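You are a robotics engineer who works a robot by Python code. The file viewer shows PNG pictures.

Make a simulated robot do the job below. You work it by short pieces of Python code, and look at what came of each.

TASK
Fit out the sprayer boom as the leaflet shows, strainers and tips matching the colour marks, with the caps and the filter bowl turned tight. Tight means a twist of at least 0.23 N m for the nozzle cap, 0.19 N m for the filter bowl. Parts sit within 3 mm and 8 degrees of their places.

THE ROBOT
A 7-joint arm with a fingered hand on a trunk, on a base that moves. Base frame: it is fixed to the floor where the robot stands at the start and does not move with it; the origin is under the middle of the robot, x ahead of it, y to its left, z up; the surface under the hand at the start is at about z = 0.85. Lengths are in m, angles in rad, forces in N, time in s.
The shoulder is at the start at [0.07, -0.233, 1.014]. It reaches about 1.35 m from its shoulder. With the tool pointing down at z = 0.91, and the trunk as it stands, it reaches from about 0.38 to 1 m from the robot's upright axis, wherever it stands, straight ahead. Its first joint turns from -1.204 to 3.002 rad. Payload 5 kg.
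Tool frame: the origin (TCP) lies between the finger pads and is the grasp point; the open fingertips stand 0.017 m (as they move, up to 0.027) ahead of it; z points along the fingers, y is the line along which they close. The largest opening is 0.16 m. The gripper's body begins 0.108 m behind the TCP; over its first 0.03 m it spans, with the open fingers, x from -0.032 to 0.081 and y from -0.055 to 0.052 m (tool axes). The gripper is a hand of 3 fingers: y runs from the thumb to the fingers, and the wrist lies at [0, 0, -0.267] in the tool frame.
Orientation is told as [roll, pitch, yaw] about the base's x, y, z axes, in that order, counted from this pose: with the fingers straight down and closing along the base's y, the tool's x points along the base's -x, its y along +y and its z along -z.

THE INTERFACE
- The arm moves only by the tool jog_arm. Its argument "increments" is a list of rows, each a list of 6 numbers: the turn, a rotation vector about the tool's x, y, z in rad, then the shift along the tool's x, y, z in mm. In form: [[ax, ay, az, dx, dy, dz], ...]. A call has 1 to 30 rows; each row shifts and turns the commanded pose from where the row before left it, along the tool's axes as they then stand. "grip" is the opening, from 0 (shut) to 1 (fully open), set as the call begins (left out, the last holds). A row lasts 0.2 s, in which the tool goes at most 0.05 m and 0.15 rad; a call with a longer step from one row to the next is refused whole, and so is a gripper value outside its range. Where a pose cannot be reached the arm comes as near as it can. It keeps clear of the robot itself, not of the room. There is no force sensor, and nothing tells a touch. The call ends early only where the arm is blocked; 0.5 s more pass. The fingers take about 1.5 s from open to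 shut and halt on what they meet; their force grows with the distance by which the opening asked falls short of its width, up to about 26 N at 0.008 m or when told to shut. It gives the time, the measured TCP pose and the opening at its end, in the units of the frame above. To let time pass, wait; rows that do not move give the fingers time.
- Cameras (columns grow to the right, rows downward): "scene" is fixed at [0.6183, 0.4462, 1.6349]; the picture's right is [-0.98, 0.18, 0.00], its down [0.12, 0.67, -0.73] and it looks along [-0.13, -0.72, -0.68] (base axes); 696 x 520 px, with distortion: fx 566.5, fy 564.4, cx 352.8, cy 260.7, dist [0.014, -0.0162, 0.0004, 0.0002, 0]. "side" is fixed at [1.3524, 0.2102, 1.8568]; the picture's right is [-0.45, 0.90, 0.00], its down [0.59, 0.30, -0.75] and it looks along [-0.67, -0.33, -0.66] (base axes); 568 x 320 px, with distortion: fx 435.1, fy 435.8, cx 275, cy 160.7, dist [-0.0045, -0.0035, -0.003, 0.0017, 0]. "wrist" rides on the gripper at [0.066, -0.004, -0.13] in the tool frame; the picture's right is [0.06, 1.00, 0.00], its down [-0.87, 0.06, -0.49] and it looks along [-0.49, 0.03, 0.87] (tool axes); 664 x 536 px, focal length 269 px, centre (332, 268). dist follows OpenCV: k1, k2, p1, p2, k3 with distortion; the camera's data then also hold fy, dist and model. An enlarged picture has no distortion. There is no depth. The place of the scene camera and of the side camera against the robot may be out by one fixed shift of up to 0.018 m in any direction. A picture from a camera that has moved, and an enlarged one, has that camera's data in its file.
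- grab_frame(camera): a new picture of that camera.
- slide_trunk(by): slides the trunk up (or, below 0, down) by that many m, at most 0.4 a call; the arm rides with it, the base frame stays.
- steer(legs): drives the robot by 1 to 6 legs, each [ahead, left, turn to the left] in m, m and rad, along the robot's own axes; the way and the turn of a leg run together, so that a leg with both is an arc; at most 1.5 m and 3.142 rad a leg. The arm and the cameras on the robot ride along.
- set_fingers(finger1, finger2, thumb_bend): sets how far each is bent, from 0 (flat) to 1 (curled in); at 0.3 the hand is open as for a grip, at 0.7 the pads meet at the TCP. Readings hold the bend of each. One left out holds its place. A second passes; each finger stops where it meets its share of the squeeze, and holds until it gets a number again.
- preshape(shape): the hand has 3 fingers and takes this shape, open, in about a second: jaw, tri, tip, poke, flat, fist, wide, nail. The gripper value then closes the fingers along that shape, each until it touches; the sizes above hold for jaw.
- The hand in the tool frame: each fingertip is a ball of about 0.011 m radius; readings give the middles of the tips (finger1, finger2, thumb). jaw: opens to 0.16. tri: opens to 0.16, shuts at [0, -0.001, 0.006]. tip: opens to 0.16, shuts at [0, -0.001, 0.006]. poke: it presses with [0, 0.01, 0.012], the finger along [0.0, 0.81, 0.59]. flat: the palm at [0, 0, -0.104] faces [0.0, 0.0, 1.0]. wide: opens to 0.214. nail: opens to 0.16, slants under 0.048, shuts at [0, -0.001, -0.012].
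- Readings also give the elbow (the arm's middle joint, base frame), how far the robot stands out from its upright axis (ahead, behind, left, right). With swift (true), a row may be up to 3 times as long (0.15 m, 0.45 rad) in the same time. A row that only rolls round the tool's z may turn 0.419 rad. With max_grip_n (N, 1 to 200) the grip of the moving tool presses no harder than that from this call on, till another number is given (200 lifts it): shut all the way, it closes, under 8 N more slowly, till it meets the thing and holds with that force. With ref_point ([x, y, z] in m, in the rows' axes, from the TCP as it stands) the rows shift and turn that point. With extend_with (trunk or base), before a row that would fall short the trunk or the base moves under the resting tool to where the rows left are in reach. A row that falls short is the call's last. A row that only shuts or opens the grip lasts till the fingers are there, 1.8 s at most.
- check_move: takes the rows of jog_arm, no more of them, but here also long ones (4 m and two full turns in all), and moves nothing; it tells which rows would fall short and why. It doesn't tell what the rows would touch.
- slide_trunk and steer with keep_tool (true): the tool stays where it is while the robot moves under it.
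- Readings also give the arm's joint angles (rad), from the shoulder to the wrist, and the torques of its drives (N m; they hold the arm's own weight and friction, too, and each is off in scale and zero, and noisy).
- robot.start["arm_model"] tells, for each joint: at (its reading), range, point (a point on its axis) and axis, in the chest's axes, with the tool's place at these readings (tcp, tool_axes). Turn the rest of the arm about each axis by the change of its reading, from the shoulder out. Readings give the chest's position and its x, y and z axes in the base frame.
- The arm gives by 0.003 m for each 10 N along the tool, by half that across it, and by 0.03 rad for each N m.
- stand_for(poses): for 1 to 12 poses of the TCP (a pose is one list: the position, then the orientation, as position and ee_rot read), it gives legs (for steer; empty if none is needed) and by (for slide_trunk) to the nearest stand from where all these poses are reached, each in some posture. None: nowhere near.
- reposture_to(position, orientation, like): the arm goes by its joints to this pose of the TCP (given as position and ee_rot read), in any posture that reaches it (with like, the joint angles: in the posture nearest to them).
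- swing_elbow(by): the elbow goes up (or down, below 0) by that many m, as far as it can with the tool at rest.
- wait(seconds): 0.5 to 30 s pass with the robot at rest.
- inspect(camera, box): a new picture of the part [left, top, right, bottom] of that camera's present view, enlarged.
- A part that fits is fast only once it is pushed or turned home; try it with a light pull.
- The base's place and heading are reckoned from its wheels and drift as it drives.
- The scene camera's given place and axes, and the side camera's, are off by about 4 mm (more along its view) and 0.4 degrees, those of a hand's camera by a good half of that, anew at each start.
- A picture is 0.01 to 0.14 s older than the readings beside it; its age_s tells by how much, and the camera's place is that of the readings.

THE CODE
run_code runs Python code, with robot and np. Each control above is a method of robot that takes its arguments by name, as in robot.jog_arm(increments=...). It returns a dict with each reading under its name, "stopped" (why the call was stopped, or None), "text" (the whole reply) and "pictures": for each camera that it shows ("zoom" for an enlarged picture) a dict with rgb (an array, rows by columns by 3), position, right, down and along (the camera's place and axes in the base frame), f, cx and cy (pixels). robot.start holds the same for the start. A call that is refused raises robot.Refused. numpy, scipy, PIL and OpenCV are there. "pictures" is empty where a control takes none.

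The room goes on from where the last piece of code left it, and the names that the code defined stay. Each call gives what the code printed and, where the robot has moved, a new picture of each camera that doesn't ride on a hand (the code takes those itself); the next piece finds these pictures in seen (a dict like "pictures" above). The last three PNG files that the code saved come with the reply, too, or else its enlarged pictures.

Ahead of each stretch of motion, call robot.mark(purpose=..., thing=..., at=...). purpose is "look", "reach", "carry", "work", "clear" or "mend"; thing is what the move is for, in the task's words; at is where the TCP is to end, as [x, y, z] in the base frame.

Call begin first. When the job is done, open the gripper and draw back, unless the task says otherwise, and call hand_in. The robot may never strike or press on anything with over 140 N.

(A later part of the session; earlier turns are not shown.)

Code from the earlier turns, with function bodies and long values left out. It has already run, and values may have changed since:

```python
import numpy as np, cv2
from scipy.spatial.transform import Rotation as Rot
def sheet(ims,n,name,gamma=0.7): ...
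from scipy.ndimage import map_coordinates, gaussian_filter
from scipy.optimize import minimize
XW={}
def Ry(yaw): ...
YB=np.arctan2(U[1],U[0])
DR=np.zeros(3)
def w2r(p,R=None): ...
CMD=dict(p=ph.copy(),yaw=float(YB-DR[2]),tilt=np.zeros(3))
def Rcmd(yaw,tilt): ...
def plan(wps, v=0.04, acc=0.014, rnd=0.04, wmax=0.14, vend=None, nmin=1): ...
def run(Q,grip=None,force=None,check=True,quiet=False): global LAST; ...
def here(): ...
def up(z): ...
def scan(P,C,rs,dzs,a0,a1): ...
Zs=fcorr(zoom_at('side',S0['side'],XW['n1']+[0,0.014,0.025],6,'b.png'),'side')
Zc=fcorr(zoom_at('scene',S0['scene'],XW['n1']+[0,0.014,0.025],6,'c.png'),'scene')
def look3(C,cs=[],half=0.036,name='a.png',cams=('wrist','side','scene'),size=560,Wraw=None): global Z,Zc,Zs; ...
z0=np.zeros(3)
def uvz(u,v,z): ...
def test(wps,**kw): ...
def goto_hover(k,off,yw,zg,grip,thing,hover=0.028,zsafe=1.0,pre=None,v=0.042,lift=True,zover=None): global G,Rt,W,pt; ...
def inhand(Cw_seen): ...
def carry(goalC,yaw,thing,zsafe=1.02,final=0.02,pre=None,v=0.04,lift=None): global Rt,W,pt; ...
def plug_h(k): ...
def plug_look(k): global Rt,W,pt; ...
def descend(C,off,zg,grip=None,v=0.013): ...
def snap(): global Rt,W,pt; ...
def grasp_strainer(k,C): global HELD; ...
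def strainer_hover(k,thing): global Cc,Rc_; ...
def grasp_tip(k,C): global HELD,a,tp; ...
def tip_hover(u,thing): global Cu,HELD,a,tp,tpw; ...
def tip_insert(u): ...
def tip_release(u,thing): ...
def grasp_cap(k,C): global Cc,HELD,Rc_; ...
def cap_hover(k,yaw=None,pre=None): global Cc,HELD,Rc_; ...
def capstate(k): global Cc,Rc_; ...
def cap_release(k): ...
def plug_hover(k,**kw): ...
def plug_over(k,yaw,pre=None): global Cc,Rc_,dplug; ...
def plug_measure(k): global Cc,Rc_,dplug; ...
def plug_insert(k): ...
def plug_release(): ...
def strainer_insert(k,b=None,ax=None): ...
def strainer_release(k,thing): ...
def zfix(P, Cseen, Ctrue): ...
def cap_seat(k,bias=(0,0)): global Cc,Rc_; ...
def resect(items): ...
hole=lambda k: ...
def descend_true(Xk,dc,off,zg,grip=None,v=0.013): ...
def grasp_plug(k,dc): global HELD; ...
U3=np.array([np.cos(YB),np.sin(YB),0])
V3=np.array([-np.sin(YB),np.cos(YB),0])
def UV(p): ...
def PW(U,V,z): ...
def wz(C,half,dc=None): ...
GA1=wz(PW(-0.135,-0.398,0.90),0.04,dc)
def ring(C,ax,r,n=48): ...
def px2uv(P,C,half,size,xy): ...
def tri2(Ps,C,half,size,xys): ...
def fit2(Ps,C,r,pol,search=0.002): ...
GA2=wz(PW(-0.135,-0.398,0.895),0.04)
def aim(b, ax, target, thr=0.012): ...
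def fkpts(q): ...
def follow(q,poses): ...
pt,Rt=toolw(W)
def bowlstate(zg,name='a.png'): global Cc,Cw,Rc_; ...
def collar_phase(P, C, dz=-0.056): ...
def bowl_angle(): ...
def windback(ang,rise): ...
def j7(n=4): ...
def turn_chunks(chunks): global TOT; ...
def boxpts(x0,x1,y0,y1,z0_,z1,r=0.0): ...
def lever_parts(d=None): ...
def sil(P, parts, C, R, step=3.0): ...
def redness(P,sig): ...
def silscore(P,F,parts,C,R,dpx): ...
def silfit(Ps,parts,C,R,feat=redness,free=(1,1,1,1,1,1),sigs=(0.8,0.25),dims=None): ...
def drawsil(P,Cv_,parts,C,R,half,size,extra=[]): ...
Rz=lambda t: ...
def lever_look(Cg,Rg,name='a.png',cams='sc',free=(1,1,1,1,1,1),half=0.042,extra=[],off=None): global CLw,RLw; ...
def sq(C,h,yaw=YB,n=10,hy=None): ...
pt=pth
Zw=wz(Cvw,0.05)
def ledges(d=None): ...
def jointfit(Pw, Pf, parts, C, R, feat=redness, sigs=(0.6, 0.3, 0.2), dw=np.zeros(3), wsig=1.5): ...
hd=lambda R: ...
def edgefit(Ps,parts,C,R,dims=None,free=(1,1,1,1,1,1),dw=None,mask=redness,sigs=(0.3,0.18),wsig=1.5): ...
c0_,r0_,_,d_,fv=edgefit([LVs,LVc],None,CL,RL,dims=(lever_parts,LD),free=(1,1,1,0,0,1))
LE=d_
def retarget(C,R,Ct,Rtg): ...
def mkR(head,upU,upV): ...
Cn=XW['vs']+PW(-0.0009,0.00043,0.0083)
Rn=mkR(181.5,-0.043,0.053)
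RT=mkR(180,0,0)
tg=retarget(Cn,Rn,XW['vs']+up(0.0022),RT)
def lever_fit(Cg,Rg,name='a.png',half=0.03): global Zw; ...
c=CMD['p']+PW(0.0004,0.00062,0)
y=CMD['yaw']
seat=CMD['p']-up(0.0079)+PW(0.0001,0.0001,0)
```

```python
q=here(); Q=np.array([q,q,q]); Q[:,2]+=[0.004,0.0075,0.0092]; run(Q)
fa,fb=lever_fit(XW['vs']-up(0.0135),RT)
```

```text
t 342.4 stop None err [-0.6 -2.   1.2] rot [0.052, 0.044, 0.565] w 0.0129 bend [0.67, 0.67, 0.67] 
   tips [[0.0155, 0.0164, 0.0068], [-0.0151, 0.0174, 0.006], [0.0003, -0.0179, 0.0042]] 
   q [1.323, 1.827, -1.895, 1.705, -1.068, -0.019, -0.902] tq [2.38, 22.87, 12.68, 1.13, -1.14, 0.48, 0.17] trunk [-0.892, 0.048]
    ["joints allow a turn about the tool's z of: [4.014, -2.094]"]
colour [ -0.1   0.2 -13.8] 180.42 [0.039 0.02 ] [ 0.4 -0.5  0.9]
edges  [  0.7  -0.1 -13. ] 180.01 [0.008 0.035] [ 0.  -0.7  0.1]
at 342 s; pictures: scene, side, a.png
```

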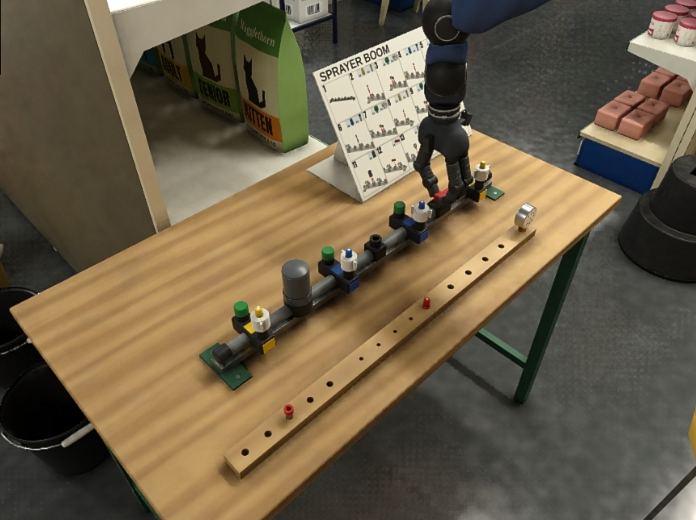

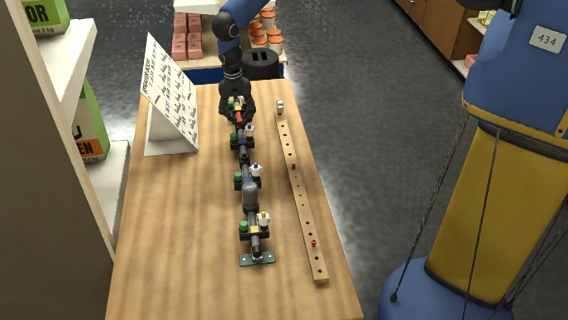

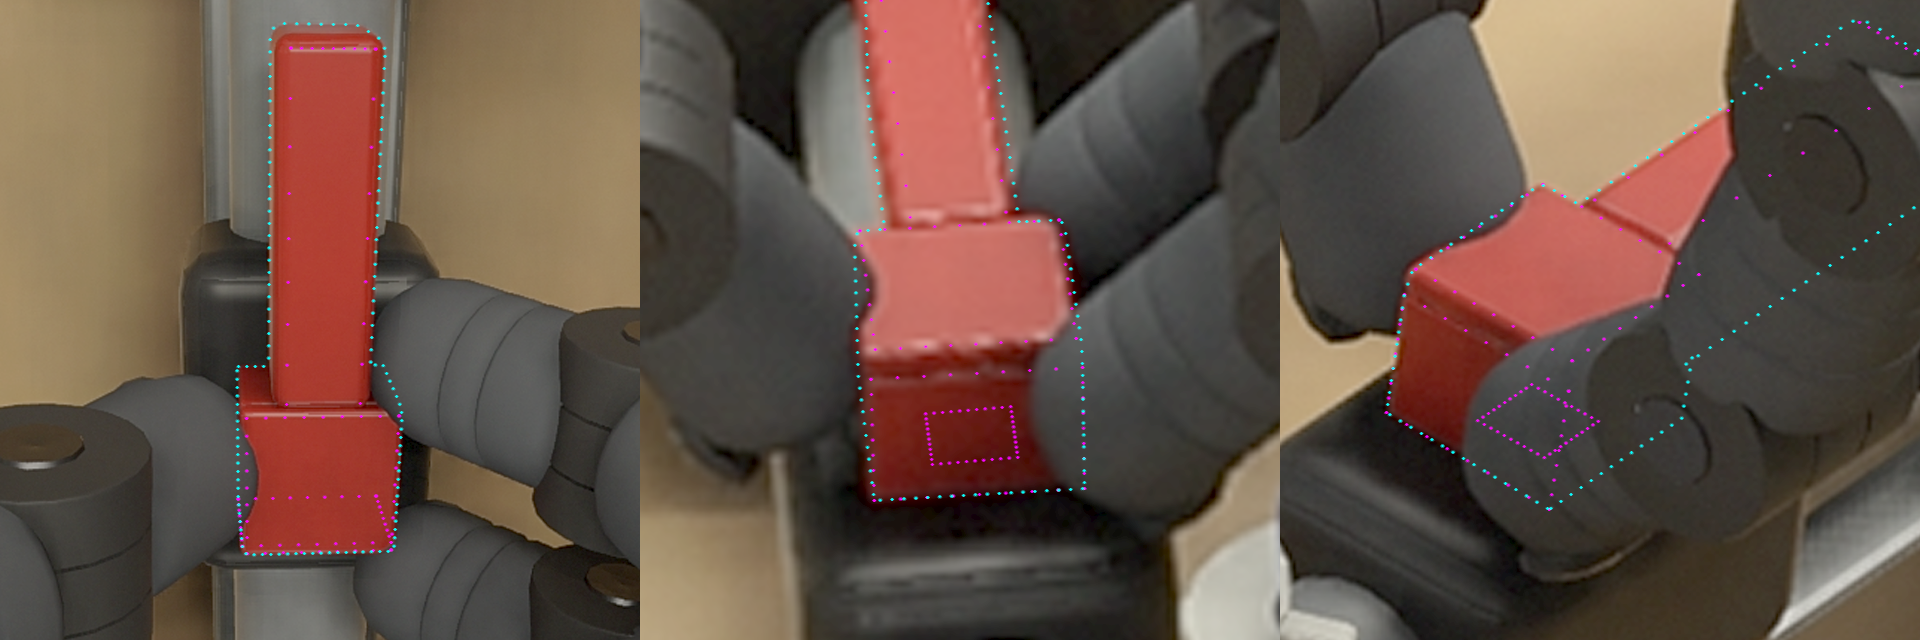

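```python
robot.mark(purpose='clear',thing='red lever',at=list(map(float,CMD['p']+up(0.06))))
run(here(),grip=0.25)
fa,fb=lever_fit(XW['vs']-up(0.0135),RT)
Cg=PW(-0.135,-0.398,0.90)
look3(Cg,[],0.045,'b.png',cams=('side','scene'),size=800); GAs,GAc=Zs,Zc
GA3=wz(Cg,0.045)
sheet([np.asarray(P['rgb']) for P in (GA1,GA2,GA3)],3,'c.png',0.7)
```

```text
t 343.5 stop None err [-0.6 -1.9  0.7] rot [0.054, 0.046, 0.566] w 0.0403 bend [0.6, 0.6, 0.6] 
   tips [[0.0144, 0.0305, 0.0064], [-0.0147, 0.0297, 0.0056], [0.0, -0.032, 0.0049]] 
   q [1.323, 1.829, -1.895, 1.705, -1.07, -0.017, -0.904] tq [2.35, 20.25, 11.71, -0.23, -0.2, 0.06, 0.16] trunk [-0.892, 0.048]
    ["joints allow a turn about the tool's z of: [4.014, -2.094]"]
colour [ -0.2  -0.3 -13.6] 179.53 [0.034 0.033] [-0.1 -0.6 -0.6]
edges  [  0.1  -0.3 -13.3] 179.95 [0.009 0.031] [-0.2 -0.7 -0.8]
at 344 s; pictures: scene, side, a.png, b.png, c.png
```

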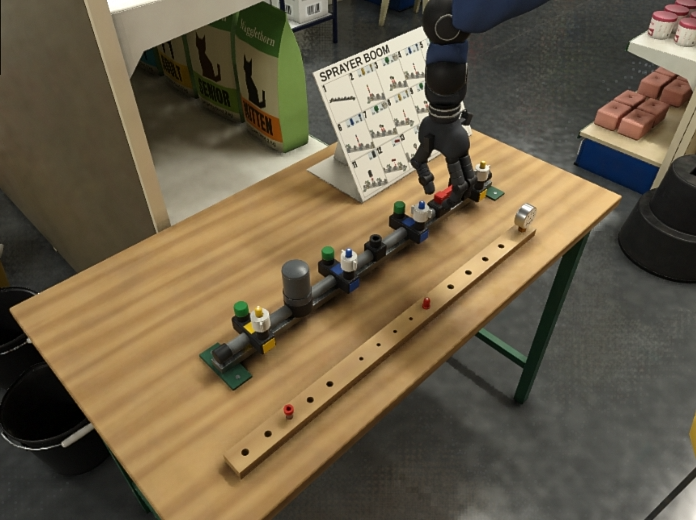

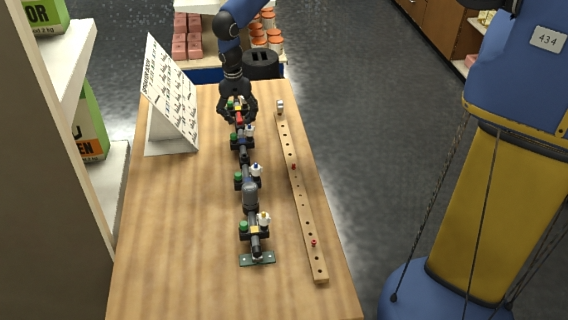

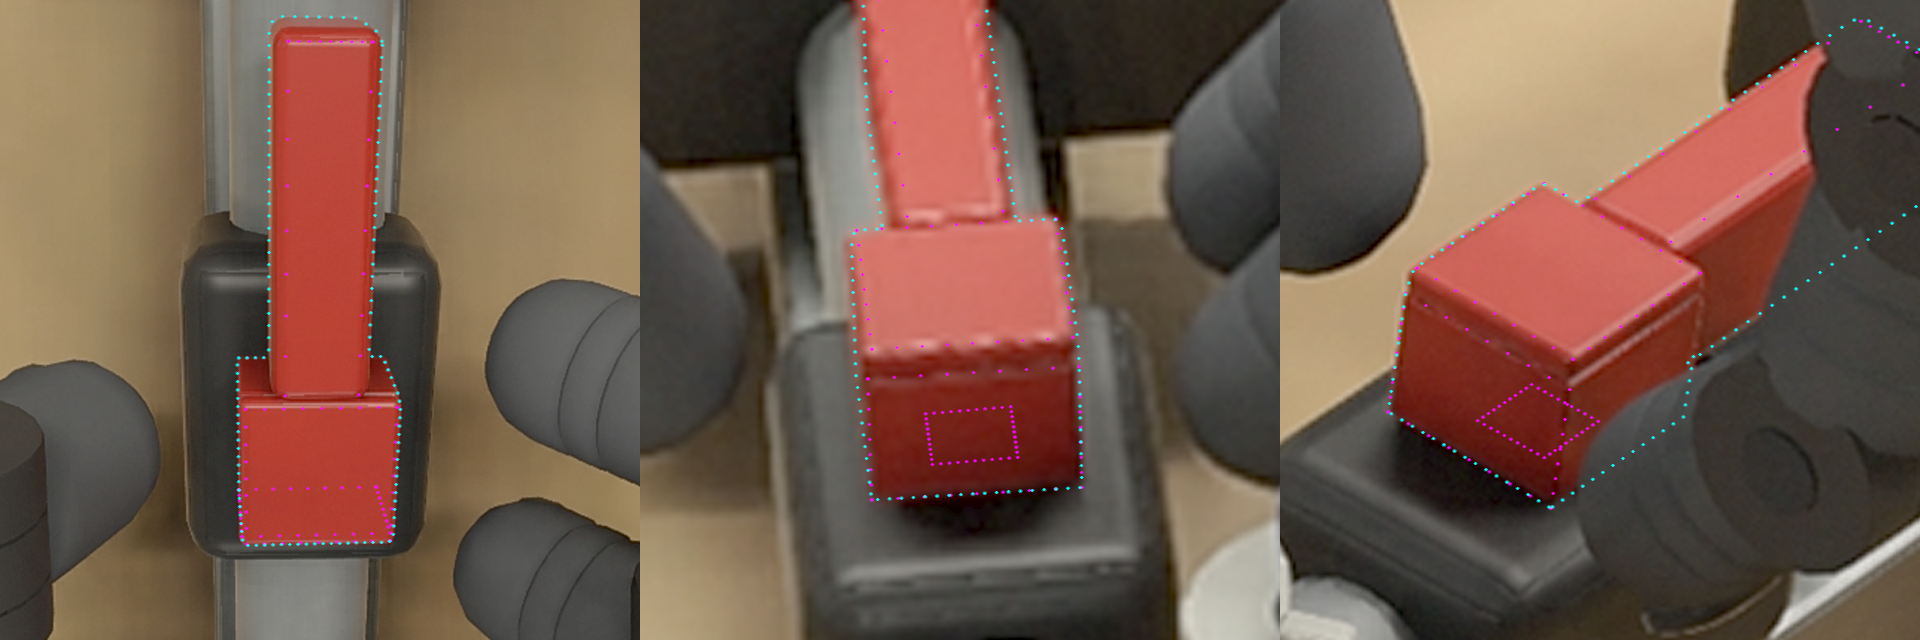

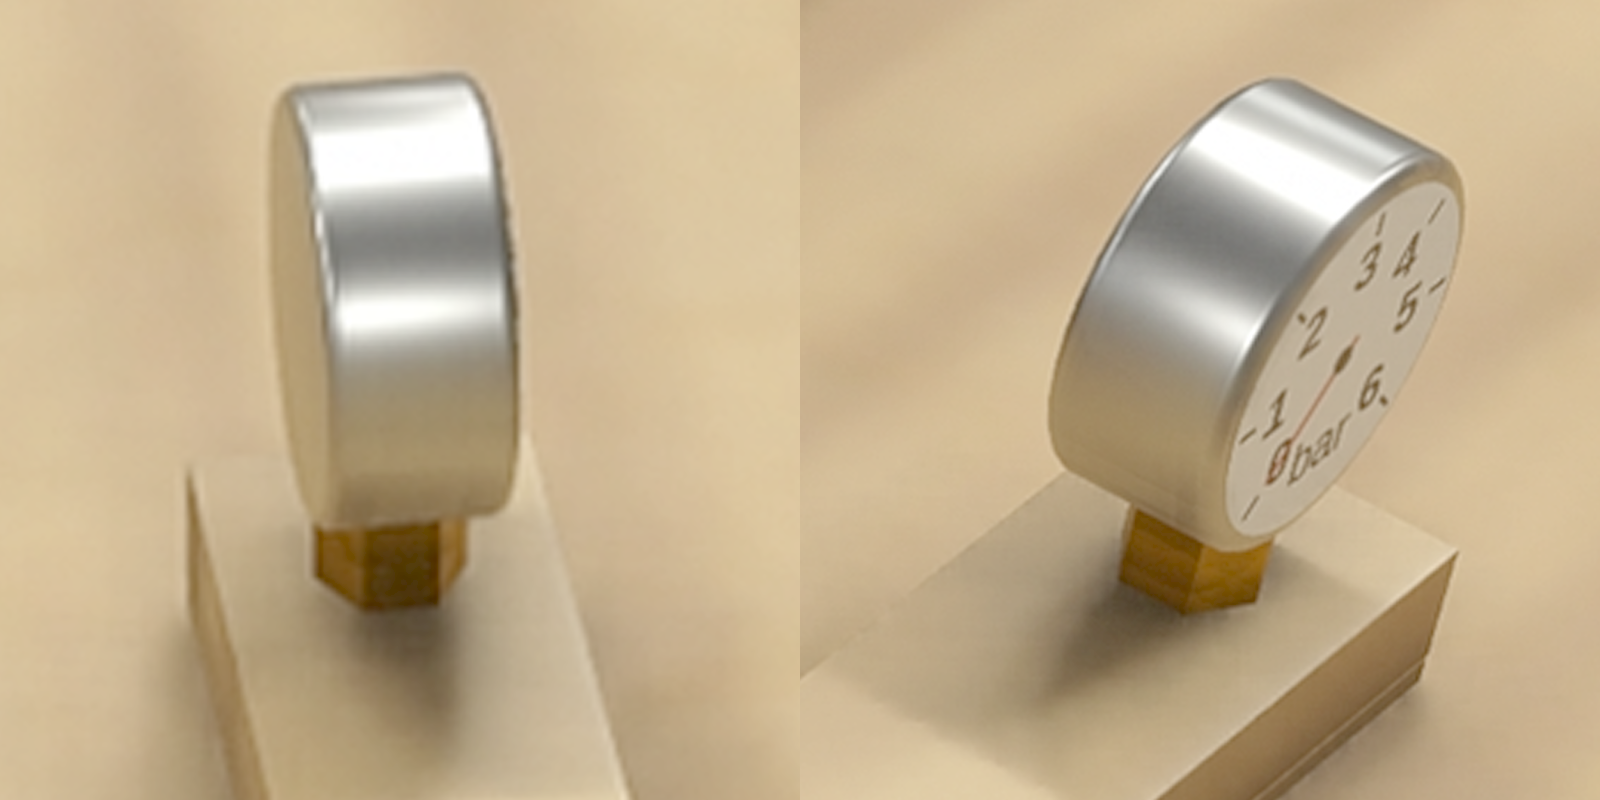

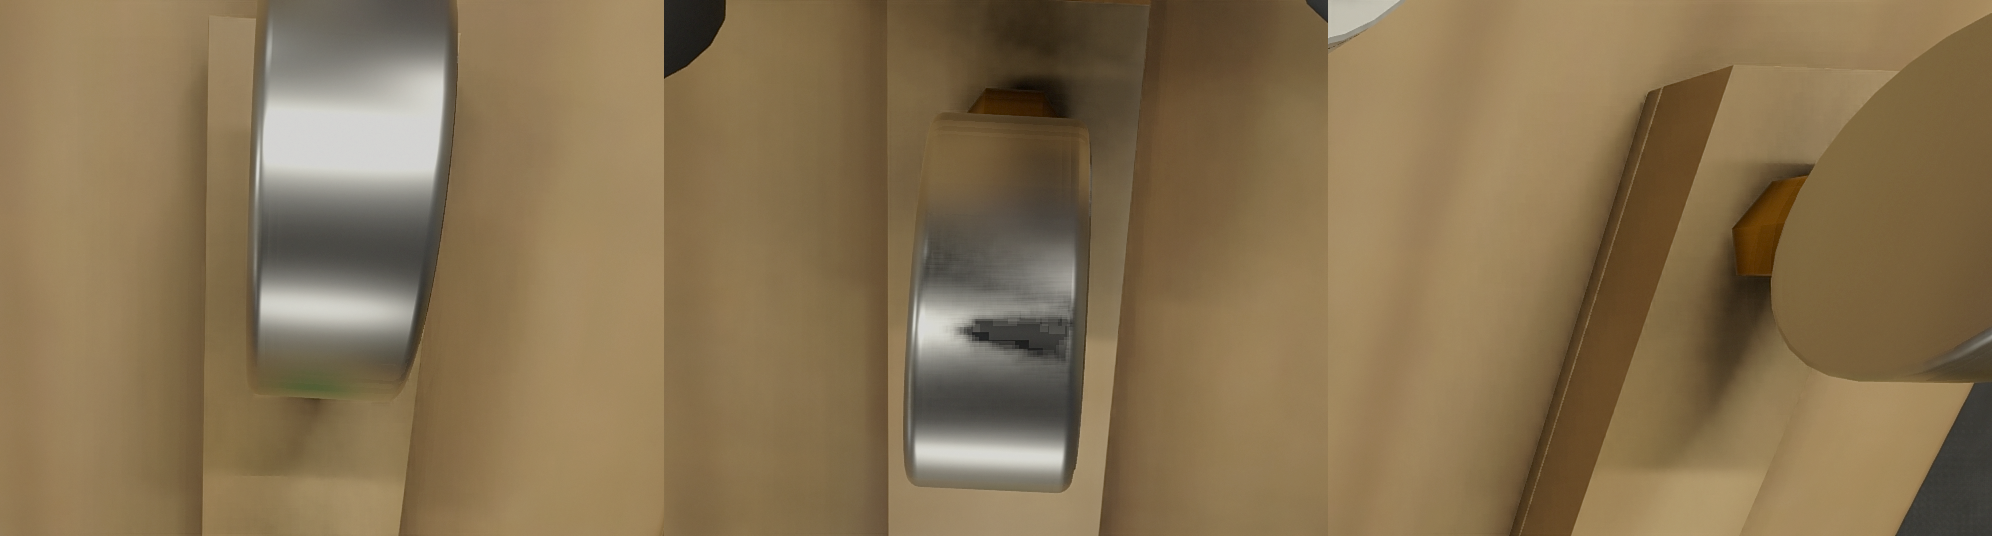

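```python
GD=dict(r=0.025,t=0.011,zc=0.037,n=0.0085)
def gauge_parts(d=None):
    d=d or GD; th=np.linspace(0,2*np.pi,64,endpoint=False); fr=0.002; B=[]
    for sy in (-1,1):
        for ph in (0,np.pi/4,np.pi/2):
            rr=d['r']-fr+fr*np.cos(ph); yy=sy*(d['t']-fr+fr*np.sin(ph)); B.append(np.c_[rr*np.cos(th),np.full(64,yy),d['zc']+rr*np.sin(th)])
    h6=np.radians(np.arange(6)*60+90); N=np.vstack([np.c_[d['n']*np.cos(h6),d['n']*np.sin(h6),np.full(6,zz)] for zz in (0,d['zc']-d['r']+0.002)])
    return [np.vstack(B),N]
def gradfit(Ps,pfun,d,C,R,free=(1,1,1,1,1,1),fitd=False,dws=None,sigs=(0.6,0.3,0.18),wsig=1.5,notdark=False):
    # outline fit on colour edges; dws: start offsets of hand-camera pictures (None for a fixed camera)
    dws=dws or [None]*len(Ps); wi=[i for i,v in enumerate(dws) if v is not None]; keys=list(d); nd=len(d) if fitd else 0
    x=np.r_[np.zeros(6+nd),np.ravel([dws[i]*1000 for i in wi])]; idx=np.r_[np.nonzero(free)[0],np.arange(6,len(x))].astype(int)
    pp=[P['f']/np.dot(C-P['position'],P['along'])/1000 for P in Ps]; pa0=pfun(d)
    for sg in sigs:
        Fs=[cv2.GaussianBlur(np.asarray(P['rgb']).astype(np.float32),(0,0),sg*k) for P,k in zip(Ps,pp)]
        def un(v):
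            y=x.copy(); y[idx]=v; dd_={k:d[k]+y[6+i]/1000 for i,k in enumerate(keys)} if fitd else d
            return y,C+y[:3]/1000,Rot.from_rotvec(y[3:6]/30).as_matrix()@R,dd_
        def f(v):
            y,c_,R_,dd_=un(v); pa=pfun(dd_) if fitd else pa0; s=0
            for i,(P,F,k) in enumerate(zip(Ps,Fs,pp)):
                off=y[6+nd+3*wi.index(i):][:3]/1000 if i in wi else 0
                uv,nn=sil(P,pa,c_+off,R_); w_=np.linalg.norm(nn,axis=1); n1=nn/w_[:,None]
                g=lambda I,q:map_coordinates(I,q.T[::-1],order=1,mode='nearest')
                dv=np.sqrt(sum((g(F[...,ch],uv-n1*sg*k)-g(F[...,ch],uv+n1*sg*k))**2 for ch in range(3)))
                s+=(np.sqrt(np.minimum(dv,70)/60)*w_).sum()/k
            return -s+0.5*((y[6+nd:]/wsig)**2).sum()
        o=minimize(f,x[idx],method='Nelder-Mead',options=dict(initial_simplex=np.vstack([x[idx],x[idx]+sg*np.eye(len(idx))]),xatol=.02,fatol=1e-2,maxfev=2000,adaptive=True)); x,c_,R_,dd_=un(o.x)
    return c_,R_,{k:round(float(v),5) for k,v in dd_.items()},[x[6+nd+3*wi.index(i):][:3]/1000 if i in wi else np.zeros(3) for i in range(len(Ps))]
Cg0=PW(-0.135,-0.398,0.8705); RG=Rz(YB)
print(UV(XW['g4']),UV(XW['g3']))
sheet([drawsil(P,Cg,gauge_parts(),Cg0,RG,0.045,620) for P in (GA3,GAs,GAc)],3,'a.png',0.7)
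```

```text
[-0.0686 -0.3978  0.8866] [-0.0135 -0.3978  0.8866]
at 344 s; pictures: a.png
```

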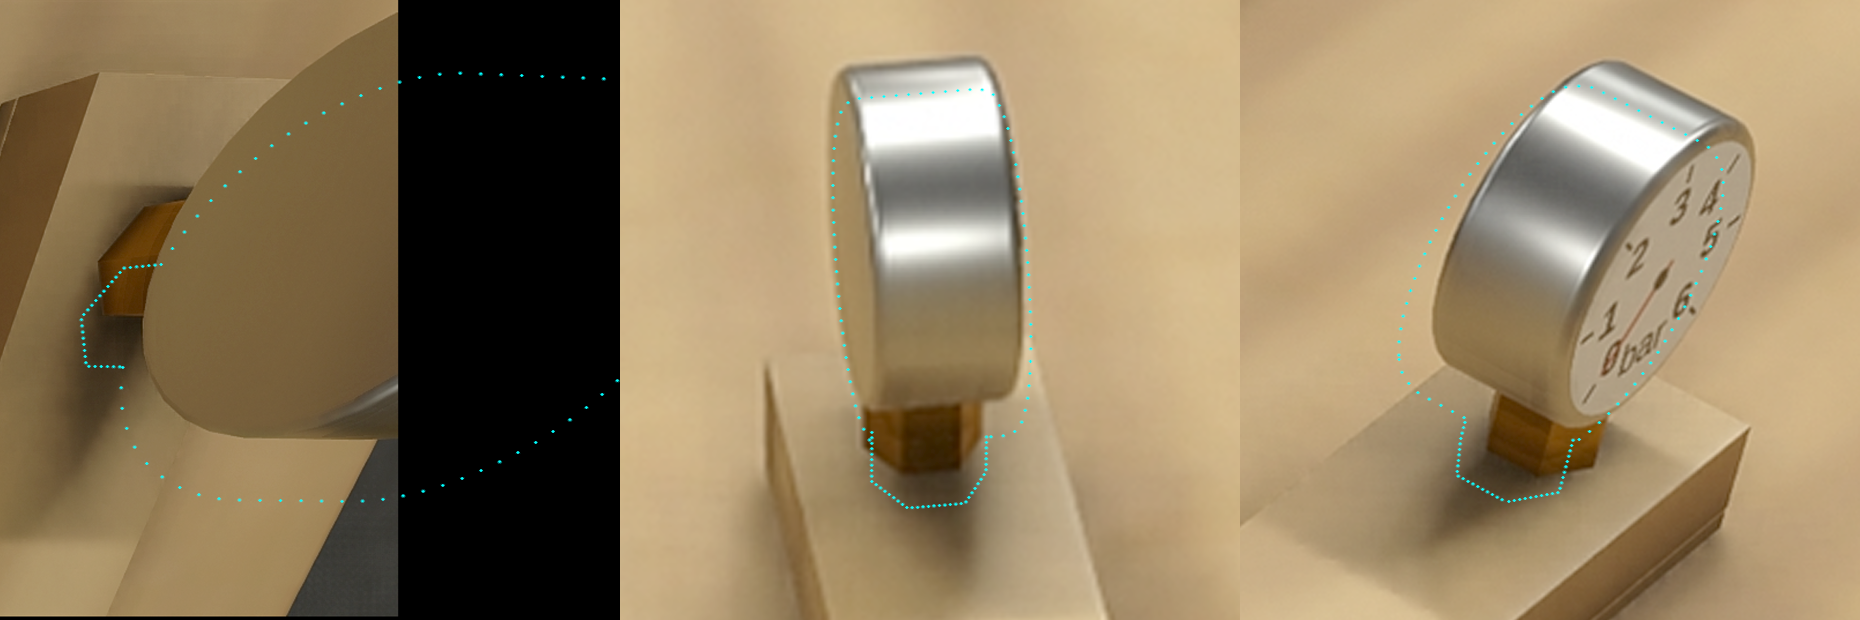

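```python
Cg0=PW(-0.1430,-0.3978,0.8705)
CG,RG,gd,dws=gradfit([GAs,GAc],gauge_parts,GD,Cg0,Rz(YB),free=(1,1,1,1,1,1),fitd=True)
print(UV(CG),hd(RG),np.round([RG[:,2]@U3,RG[:,2]@V3],3),gd)
look3(XW['gs'],[(XW['gs'],.012),(XW['gs'],.006)],0.025,'b.png',cams=('side','scene'),size=600); GSs,GSc=Zs,Zc
sheet([drawsil(P,Cg-U3*0.008,gauge_parts(gd),CG,RG,0.045,620) for P in (GA1,GA2,GA3,GAs,GAc)],3,'a.png',0.7)
print([tuple(map(float,x)) for x in scan(Zc,XW['gs'],np.arange(0.004,0.015,0.0002),np.arange(-0.003,0.002,0.0003),-np.pi,np.pi)])
```

```text
[-0.1431 -0.3978  0.8709] 359.67 [0.001 0.001] {'r': 0.02495, 't': 0.01109, 'zc': 0.037, 'n': 0.00902}
[(6.0, -1.2, 1.44), (12.0, -0.6, 1.32), (7.2, -0.0, 1.16), (9.2, 1.8, 0.88), (8.0, -3.0, 0.66)]
at 344 s; pictures: b.png, a.png
```

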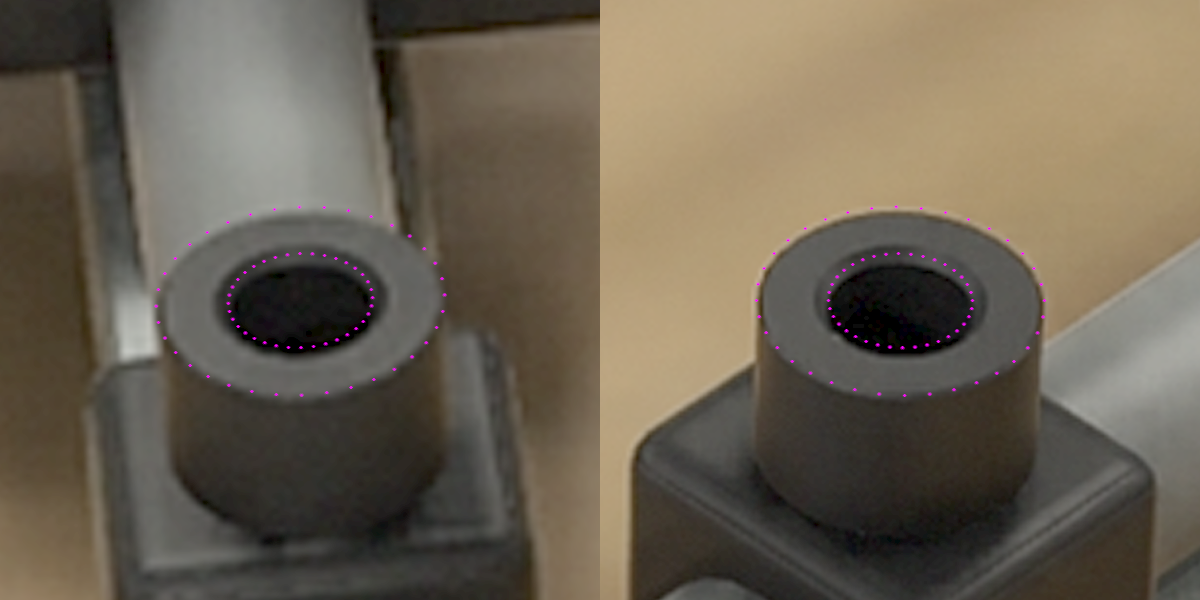

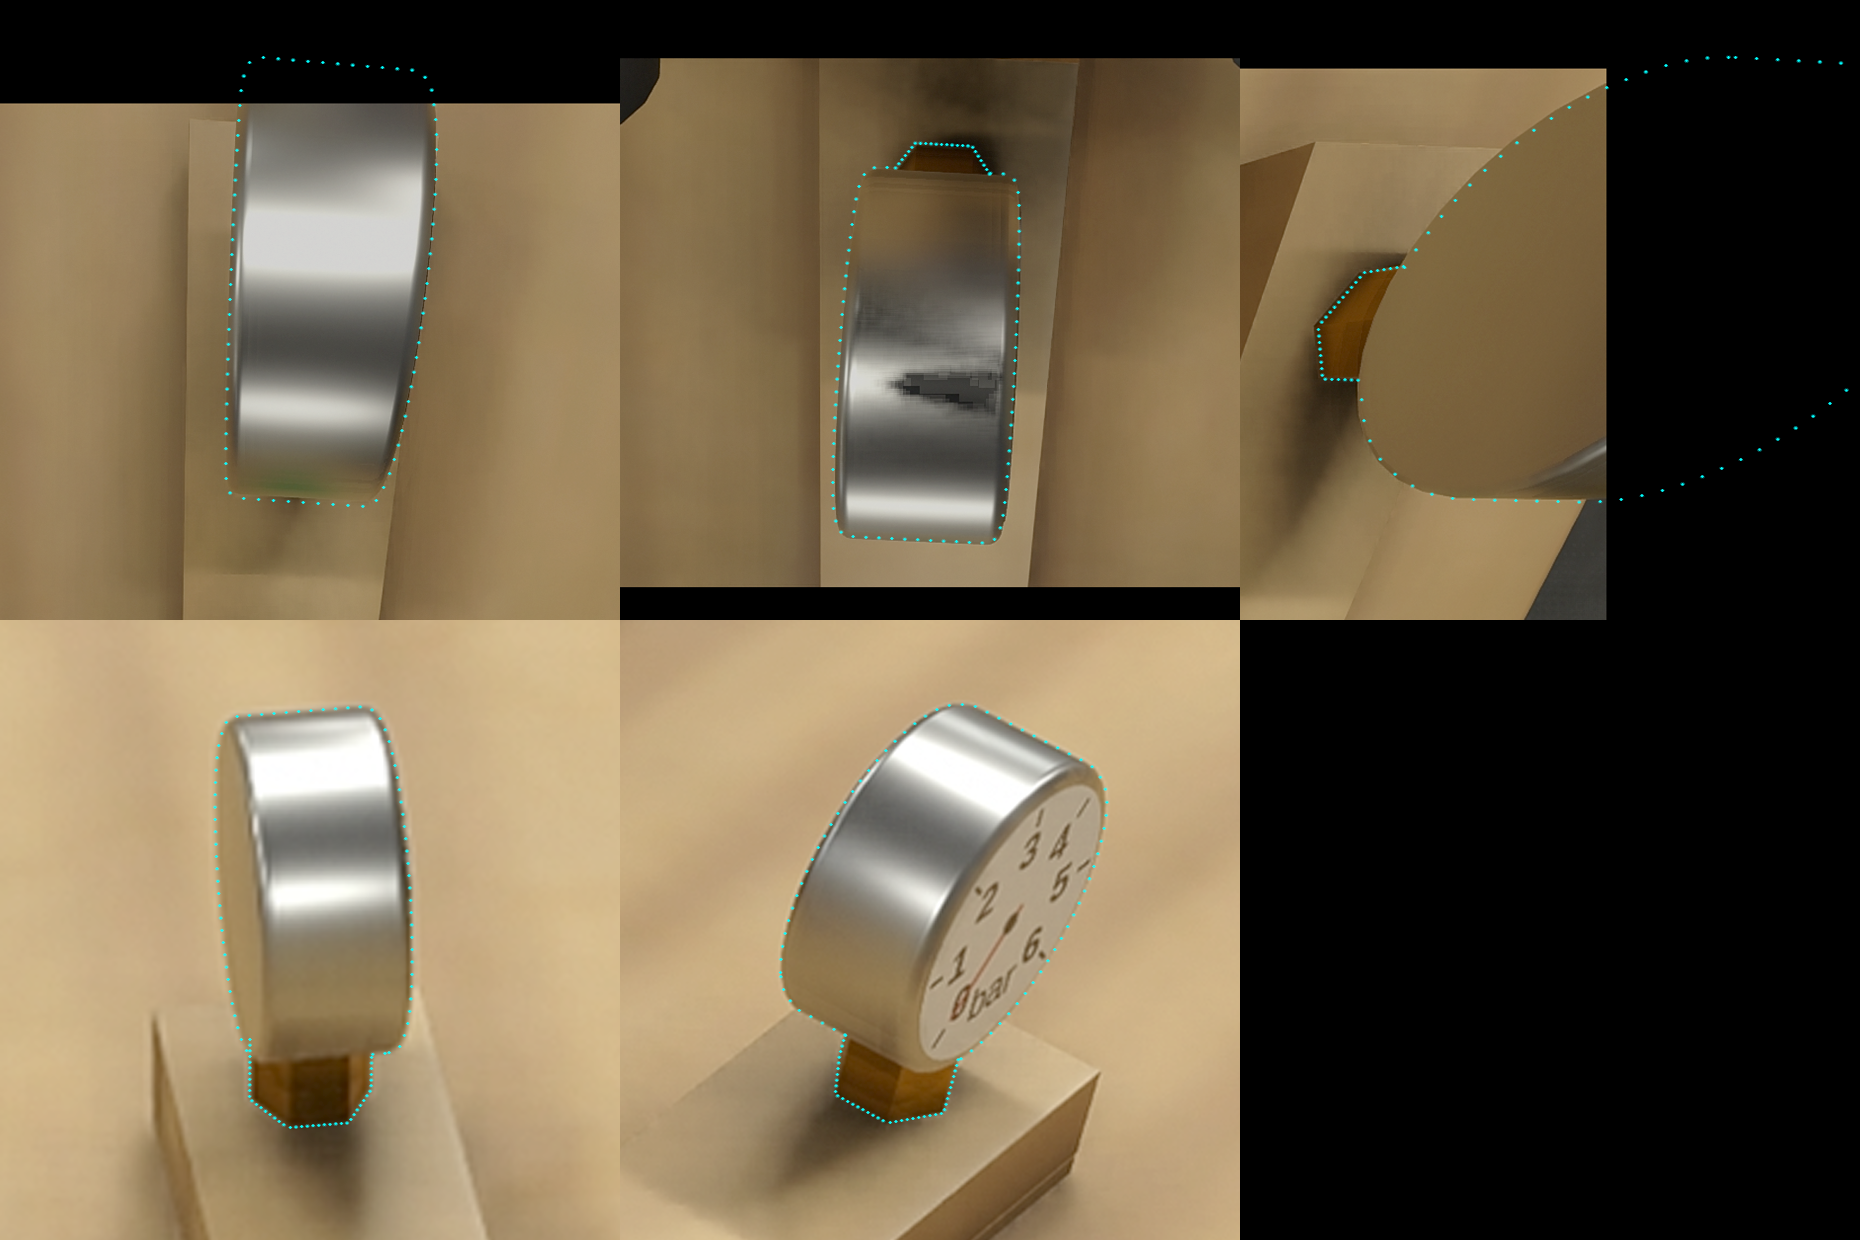

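```python
GD=dict(r=0.025,t=0.011,zc=0.037,n=0.009)
GOFF=np.array([0,-0.0003,0]); yr=YB-DR[2]
G=CG-Ry(YB)@GOFF; G[2]=0.9195; c=w2r(G); p0=CMD['p'].copy(); y0=CMD['yaw']
robot.mark(purpose='reach',thing='pressure gauge',at=list(map(float,c)))
Q=plan([(np.r_[p0[:2],0.985],y0,CMD['tilt']*0.5),(np.r_[c[:2],0.99],yr,z0),(c+up(0.026),yr,z0)],v=0.036,acc=0.012,vend=0.008,rnd=[0.04,0.03]); print(len(Q))
run(Q)
def gauge_look(Cg_,Rg,name='a.png',half=0.045,zc=0.025,free=(1,1,1,1,1,1),extra=[],pfun=None,sigs=(1.0,0.5,0.2)):
    global CGw,Zw
    pfun=pfun or gauge_parts
    snap(); Cv_=Cg_+Rg[:,2]*zc; look3(Cv_,[],half+0.005,name,cams=('side','scene')); Zw=wz(Cg_+Rg[:,2]*0.037,0.045)
    c_,r_,_,dws=gradfit([Zw,Zs,Zc],pfun,GD,Cg_,Rg,free=free,dws=[np.zeros(3),None,None],sigs=sigs); CGw=c_+dws[0]
    print('gauge',UV(c_),'heading',hd(r_),'up',np.round([r_[:,2]@U3,r_[:,2]@V3],3),'wrist offset',np.round(dws[0]*1000,1),'in tool',np.round(Rt.T@(CGw-pt)*1000,1),'hand',hd(Rt))
    sheet([drawsil(P,Cv_,pfun(GD),c_+d_,r_,half,620,extra) for P,d_ in zip((Zw,Zs,Zc),dws)],3,name,0.7); return c_,r_
c_,r_=gauge_look(CG,RG,free=(0,0,0,0,0,1))
```

```text
11
t 346.6 stop None err [-1.6 -3.1  0.2] rot [0.002, -0.004, 0.606] w 0.0401 bend [0.6, 0.6, 0.6] 
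   tips [[0.0152, 0.0311, 0.0063], [-0.0147, 0.0297, 0.0056], [0.0, -0.032, 0.0049]] 
   q [1.367, 2.189, -1.981, 1.958, -0.988, -0.099, -1.093] tq [-19.22, 17.18, 11.36, 1.51, 0.15, -0.02, 0.12] trunk [-0.892, 0.048]
    ["joints allow a turn about the tool's z of: [4.189, -1.92]"]
gauge [-0.1431 -0.3978  0.8709] heading 359.76 up [0.001 0.001] wrist offset [ 1.5 -1.  -0.1] in tool [-2.5  0.3 74.4] hand 180.01
at 347 s; pictures: scene, side, a.png
```

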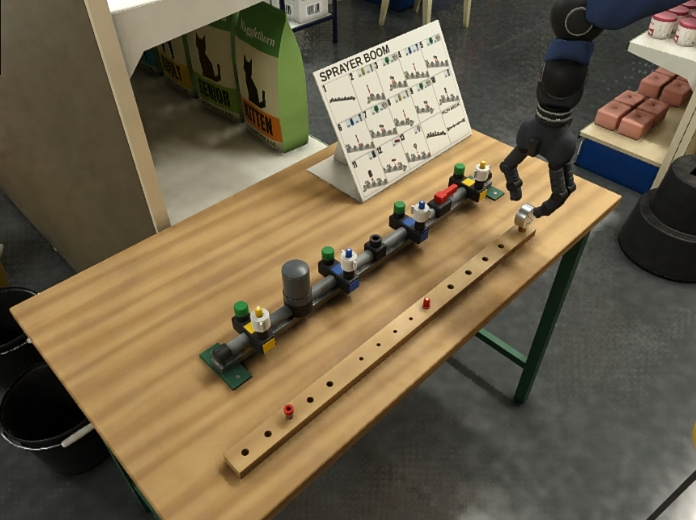

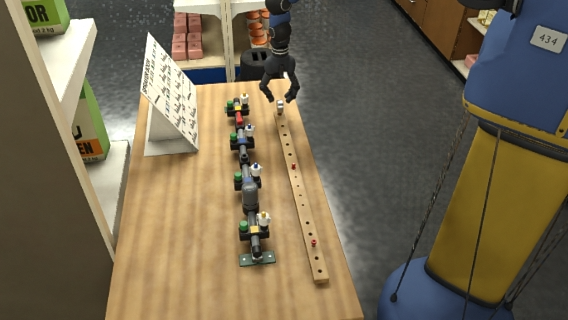

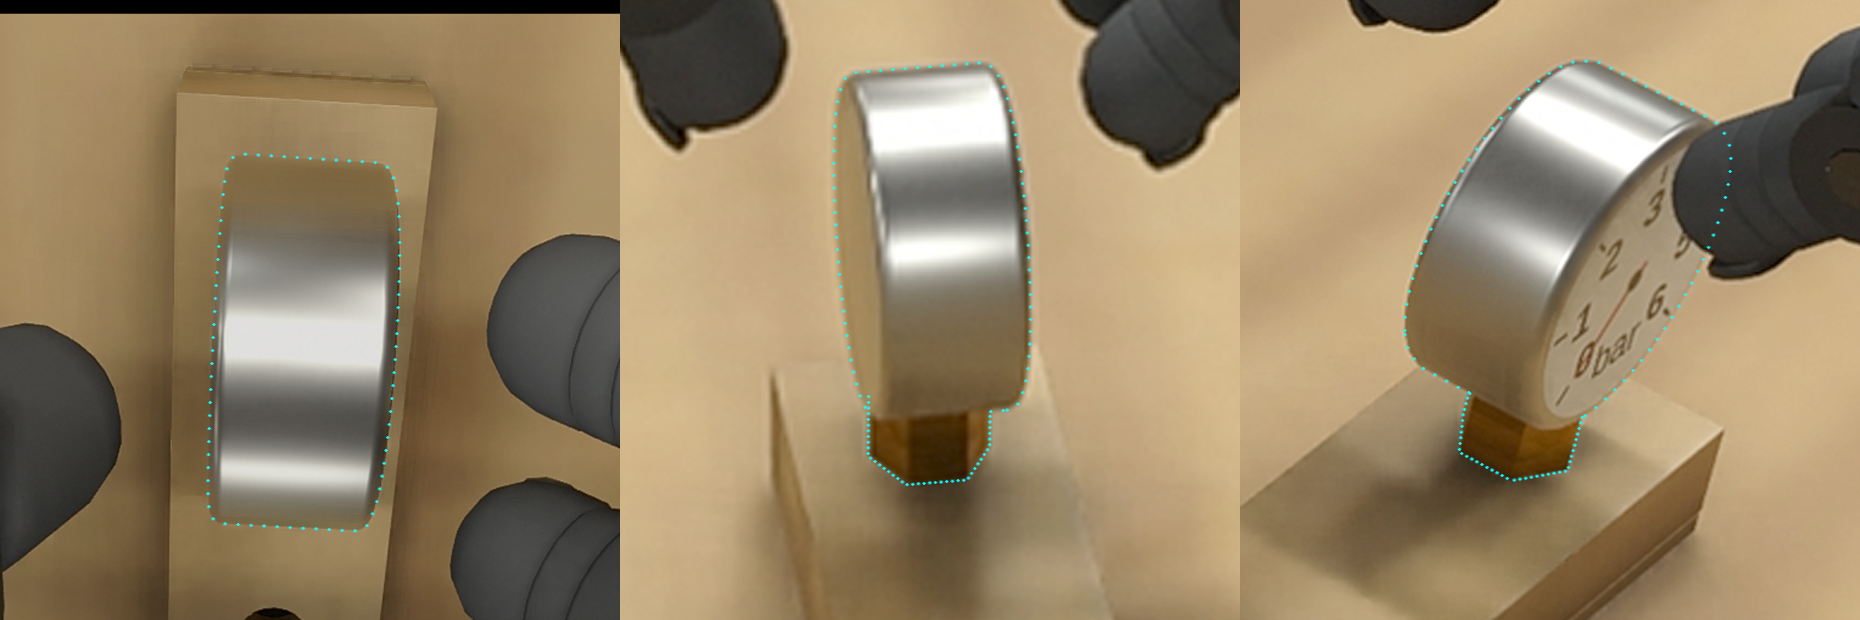

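```python
descend(CGw,GOFF,0.9195)
c_,r_=gauge_look(CG,RG,free=(0,0,0,0,0,1),name='b.png')
o=Rt.T@(CGw+up(0.043)-pt); print('grip level in tool',np.round(o*1000,2))
e=o-GOFF; e[2]=0; q=here()
if np.abs(e[:2]).max()>0.0006:
    q[:3]+=Ry(CMD['yaw'])@e; run([q,q,q,q],grip=0,force=14)
else: run(q,grip=0,force=14)
c_,r_=gauge_look(CG,RG)
```

```text
corr [1.86 2.09] zerr -0.1
t 348.6 stop None err [-1.7 -2.3  0.8] rot [0.0, -0.002, 0.604] w 0.0401 bend [0.6, 0.6, 0.6] 
   tips [[0.0152, 0.0311, 0.0063], [-0.0147, 0.0297, 0.0056], [0.0, -0.032, 0.0049]] 
   q [1.372, 2.166, -2.03, 1.944, -0.944, -0.112, -1.093] tq [-17.11, 16.15, 11.6, 2.08, 0.17, 0.1, 0.13] trunk [-0.892, 0.048]
    ["joints allow a turn about the tool's z of: [4.189, -1.92]"]
gauge [-0.1431 -0.3978  0.8709] heading 359.76 up [0.001 0.001] wrist offset [ 1.4  1.6 -2.9] in tool [-1.6 -0.5 52.8] hand 179.9
grip level in tool [-1.69 -0.49  9.75]
t 349.9 stop None err [-2.2 -2.8  2.1] rot [0.002, -0.002, 0.604] w 0.0191 bend [0.65, 0.65, 0.65] 
   tips [[0.0153, 0.0204, 0.006], [-0.015, 0.0211, 0.0069], [0.0003, -0.0201, 0.0055]] 
   q [1.372, 2.164, -2.03, 1.946, -0.944, -0.113, -1.089] tq [-16.8, 15.37, 10.99, 1.24, 0.26, 0.03, 0.06] trunk [-0.892, 0.048]
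    ["joints allow a turn about the tool's z of: [4.189, -1.92]"]
gauge [-0.1429 -0.3977  0.8708] heading 0.43 up [-0.008  0.007] wrist offset [ 1.7  0.6 -5.9] in tool [-1.  -0.8 55.6] hand 179.88
at 350 s; pictures: scene, side, b.png, a.png
```

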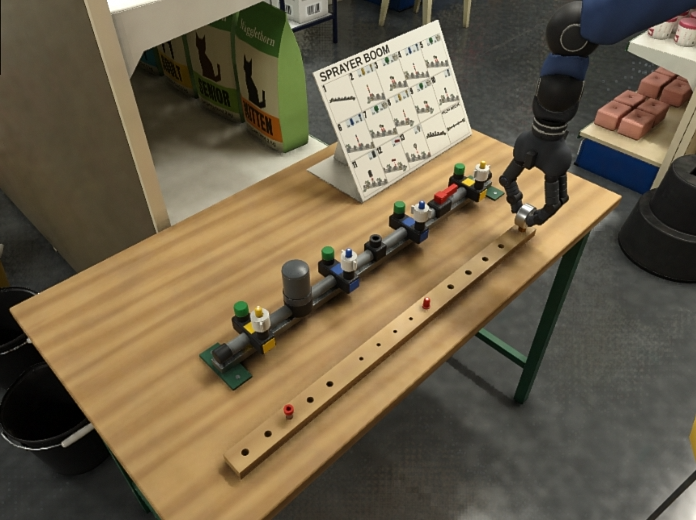

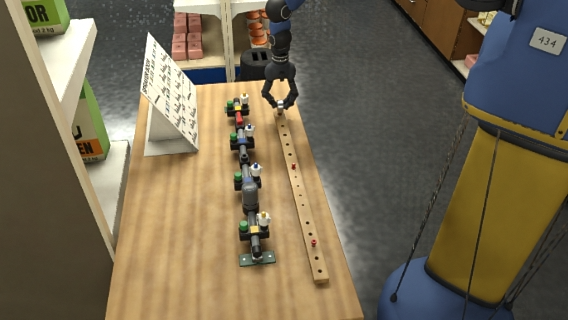

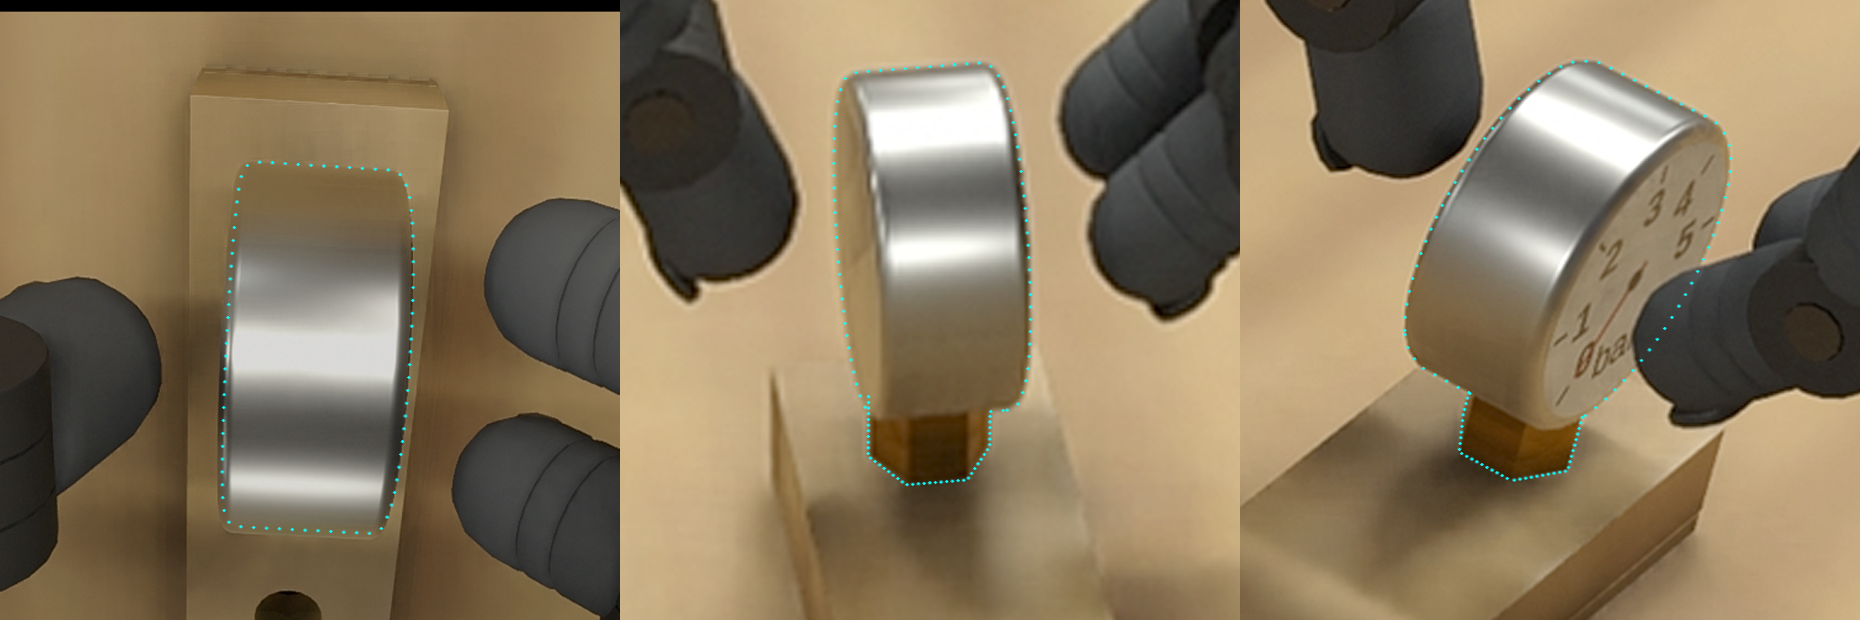

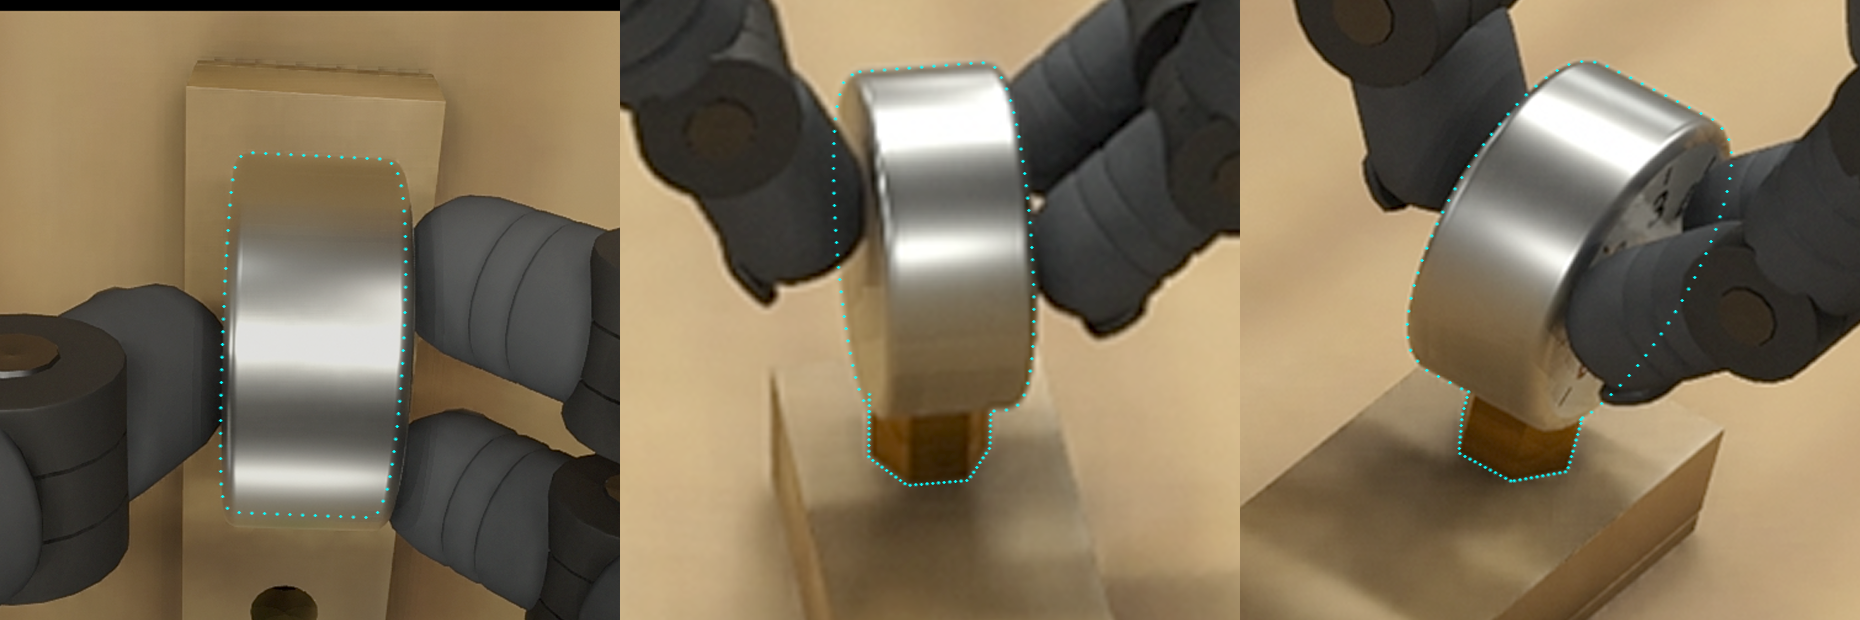

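```python
HELD=dict(o=np.array([-0.0008,-0.0002,0.0497]),a=np.array([0,0,-1.]))
carry(XW['gs']+up(0.025),CMD['yaw'],'pressure gauge',zsafe=1.047,final=0.025,v=0.04)
snap(); Cg_=pt+Rt@HELD['o']
look3(Cg_+up(0.012),[(XW['gs'],.012)],0.05,'a.png',cams=('side','scene'),size=800)
```

```text
rows 16
t 354.3 stop None err [-1.3 -2.5  0.4] rot [0.002, -0.002, 0.604] w 0.0181 bend [0.66, 0.65, 0.66] 
   tips [[0.0153, 0.0204, 0.006], [-0.0148, 0.0198, 0.0061], [-0.0006, -0.019, 0.005]] 
   q [1.353, 1.707, -1.723, 1.941, -1.216, -0.106, -0.595] tq [11.86, 17.62, 13.25, 1.63, 0.24, 0.07, 0.09] trunk [-0.892, 0.048]
    ["joints allow a turn about the tool's z of: [3.491, -2.269]"]
at 354 s; pictures: scene, side, a.png
```

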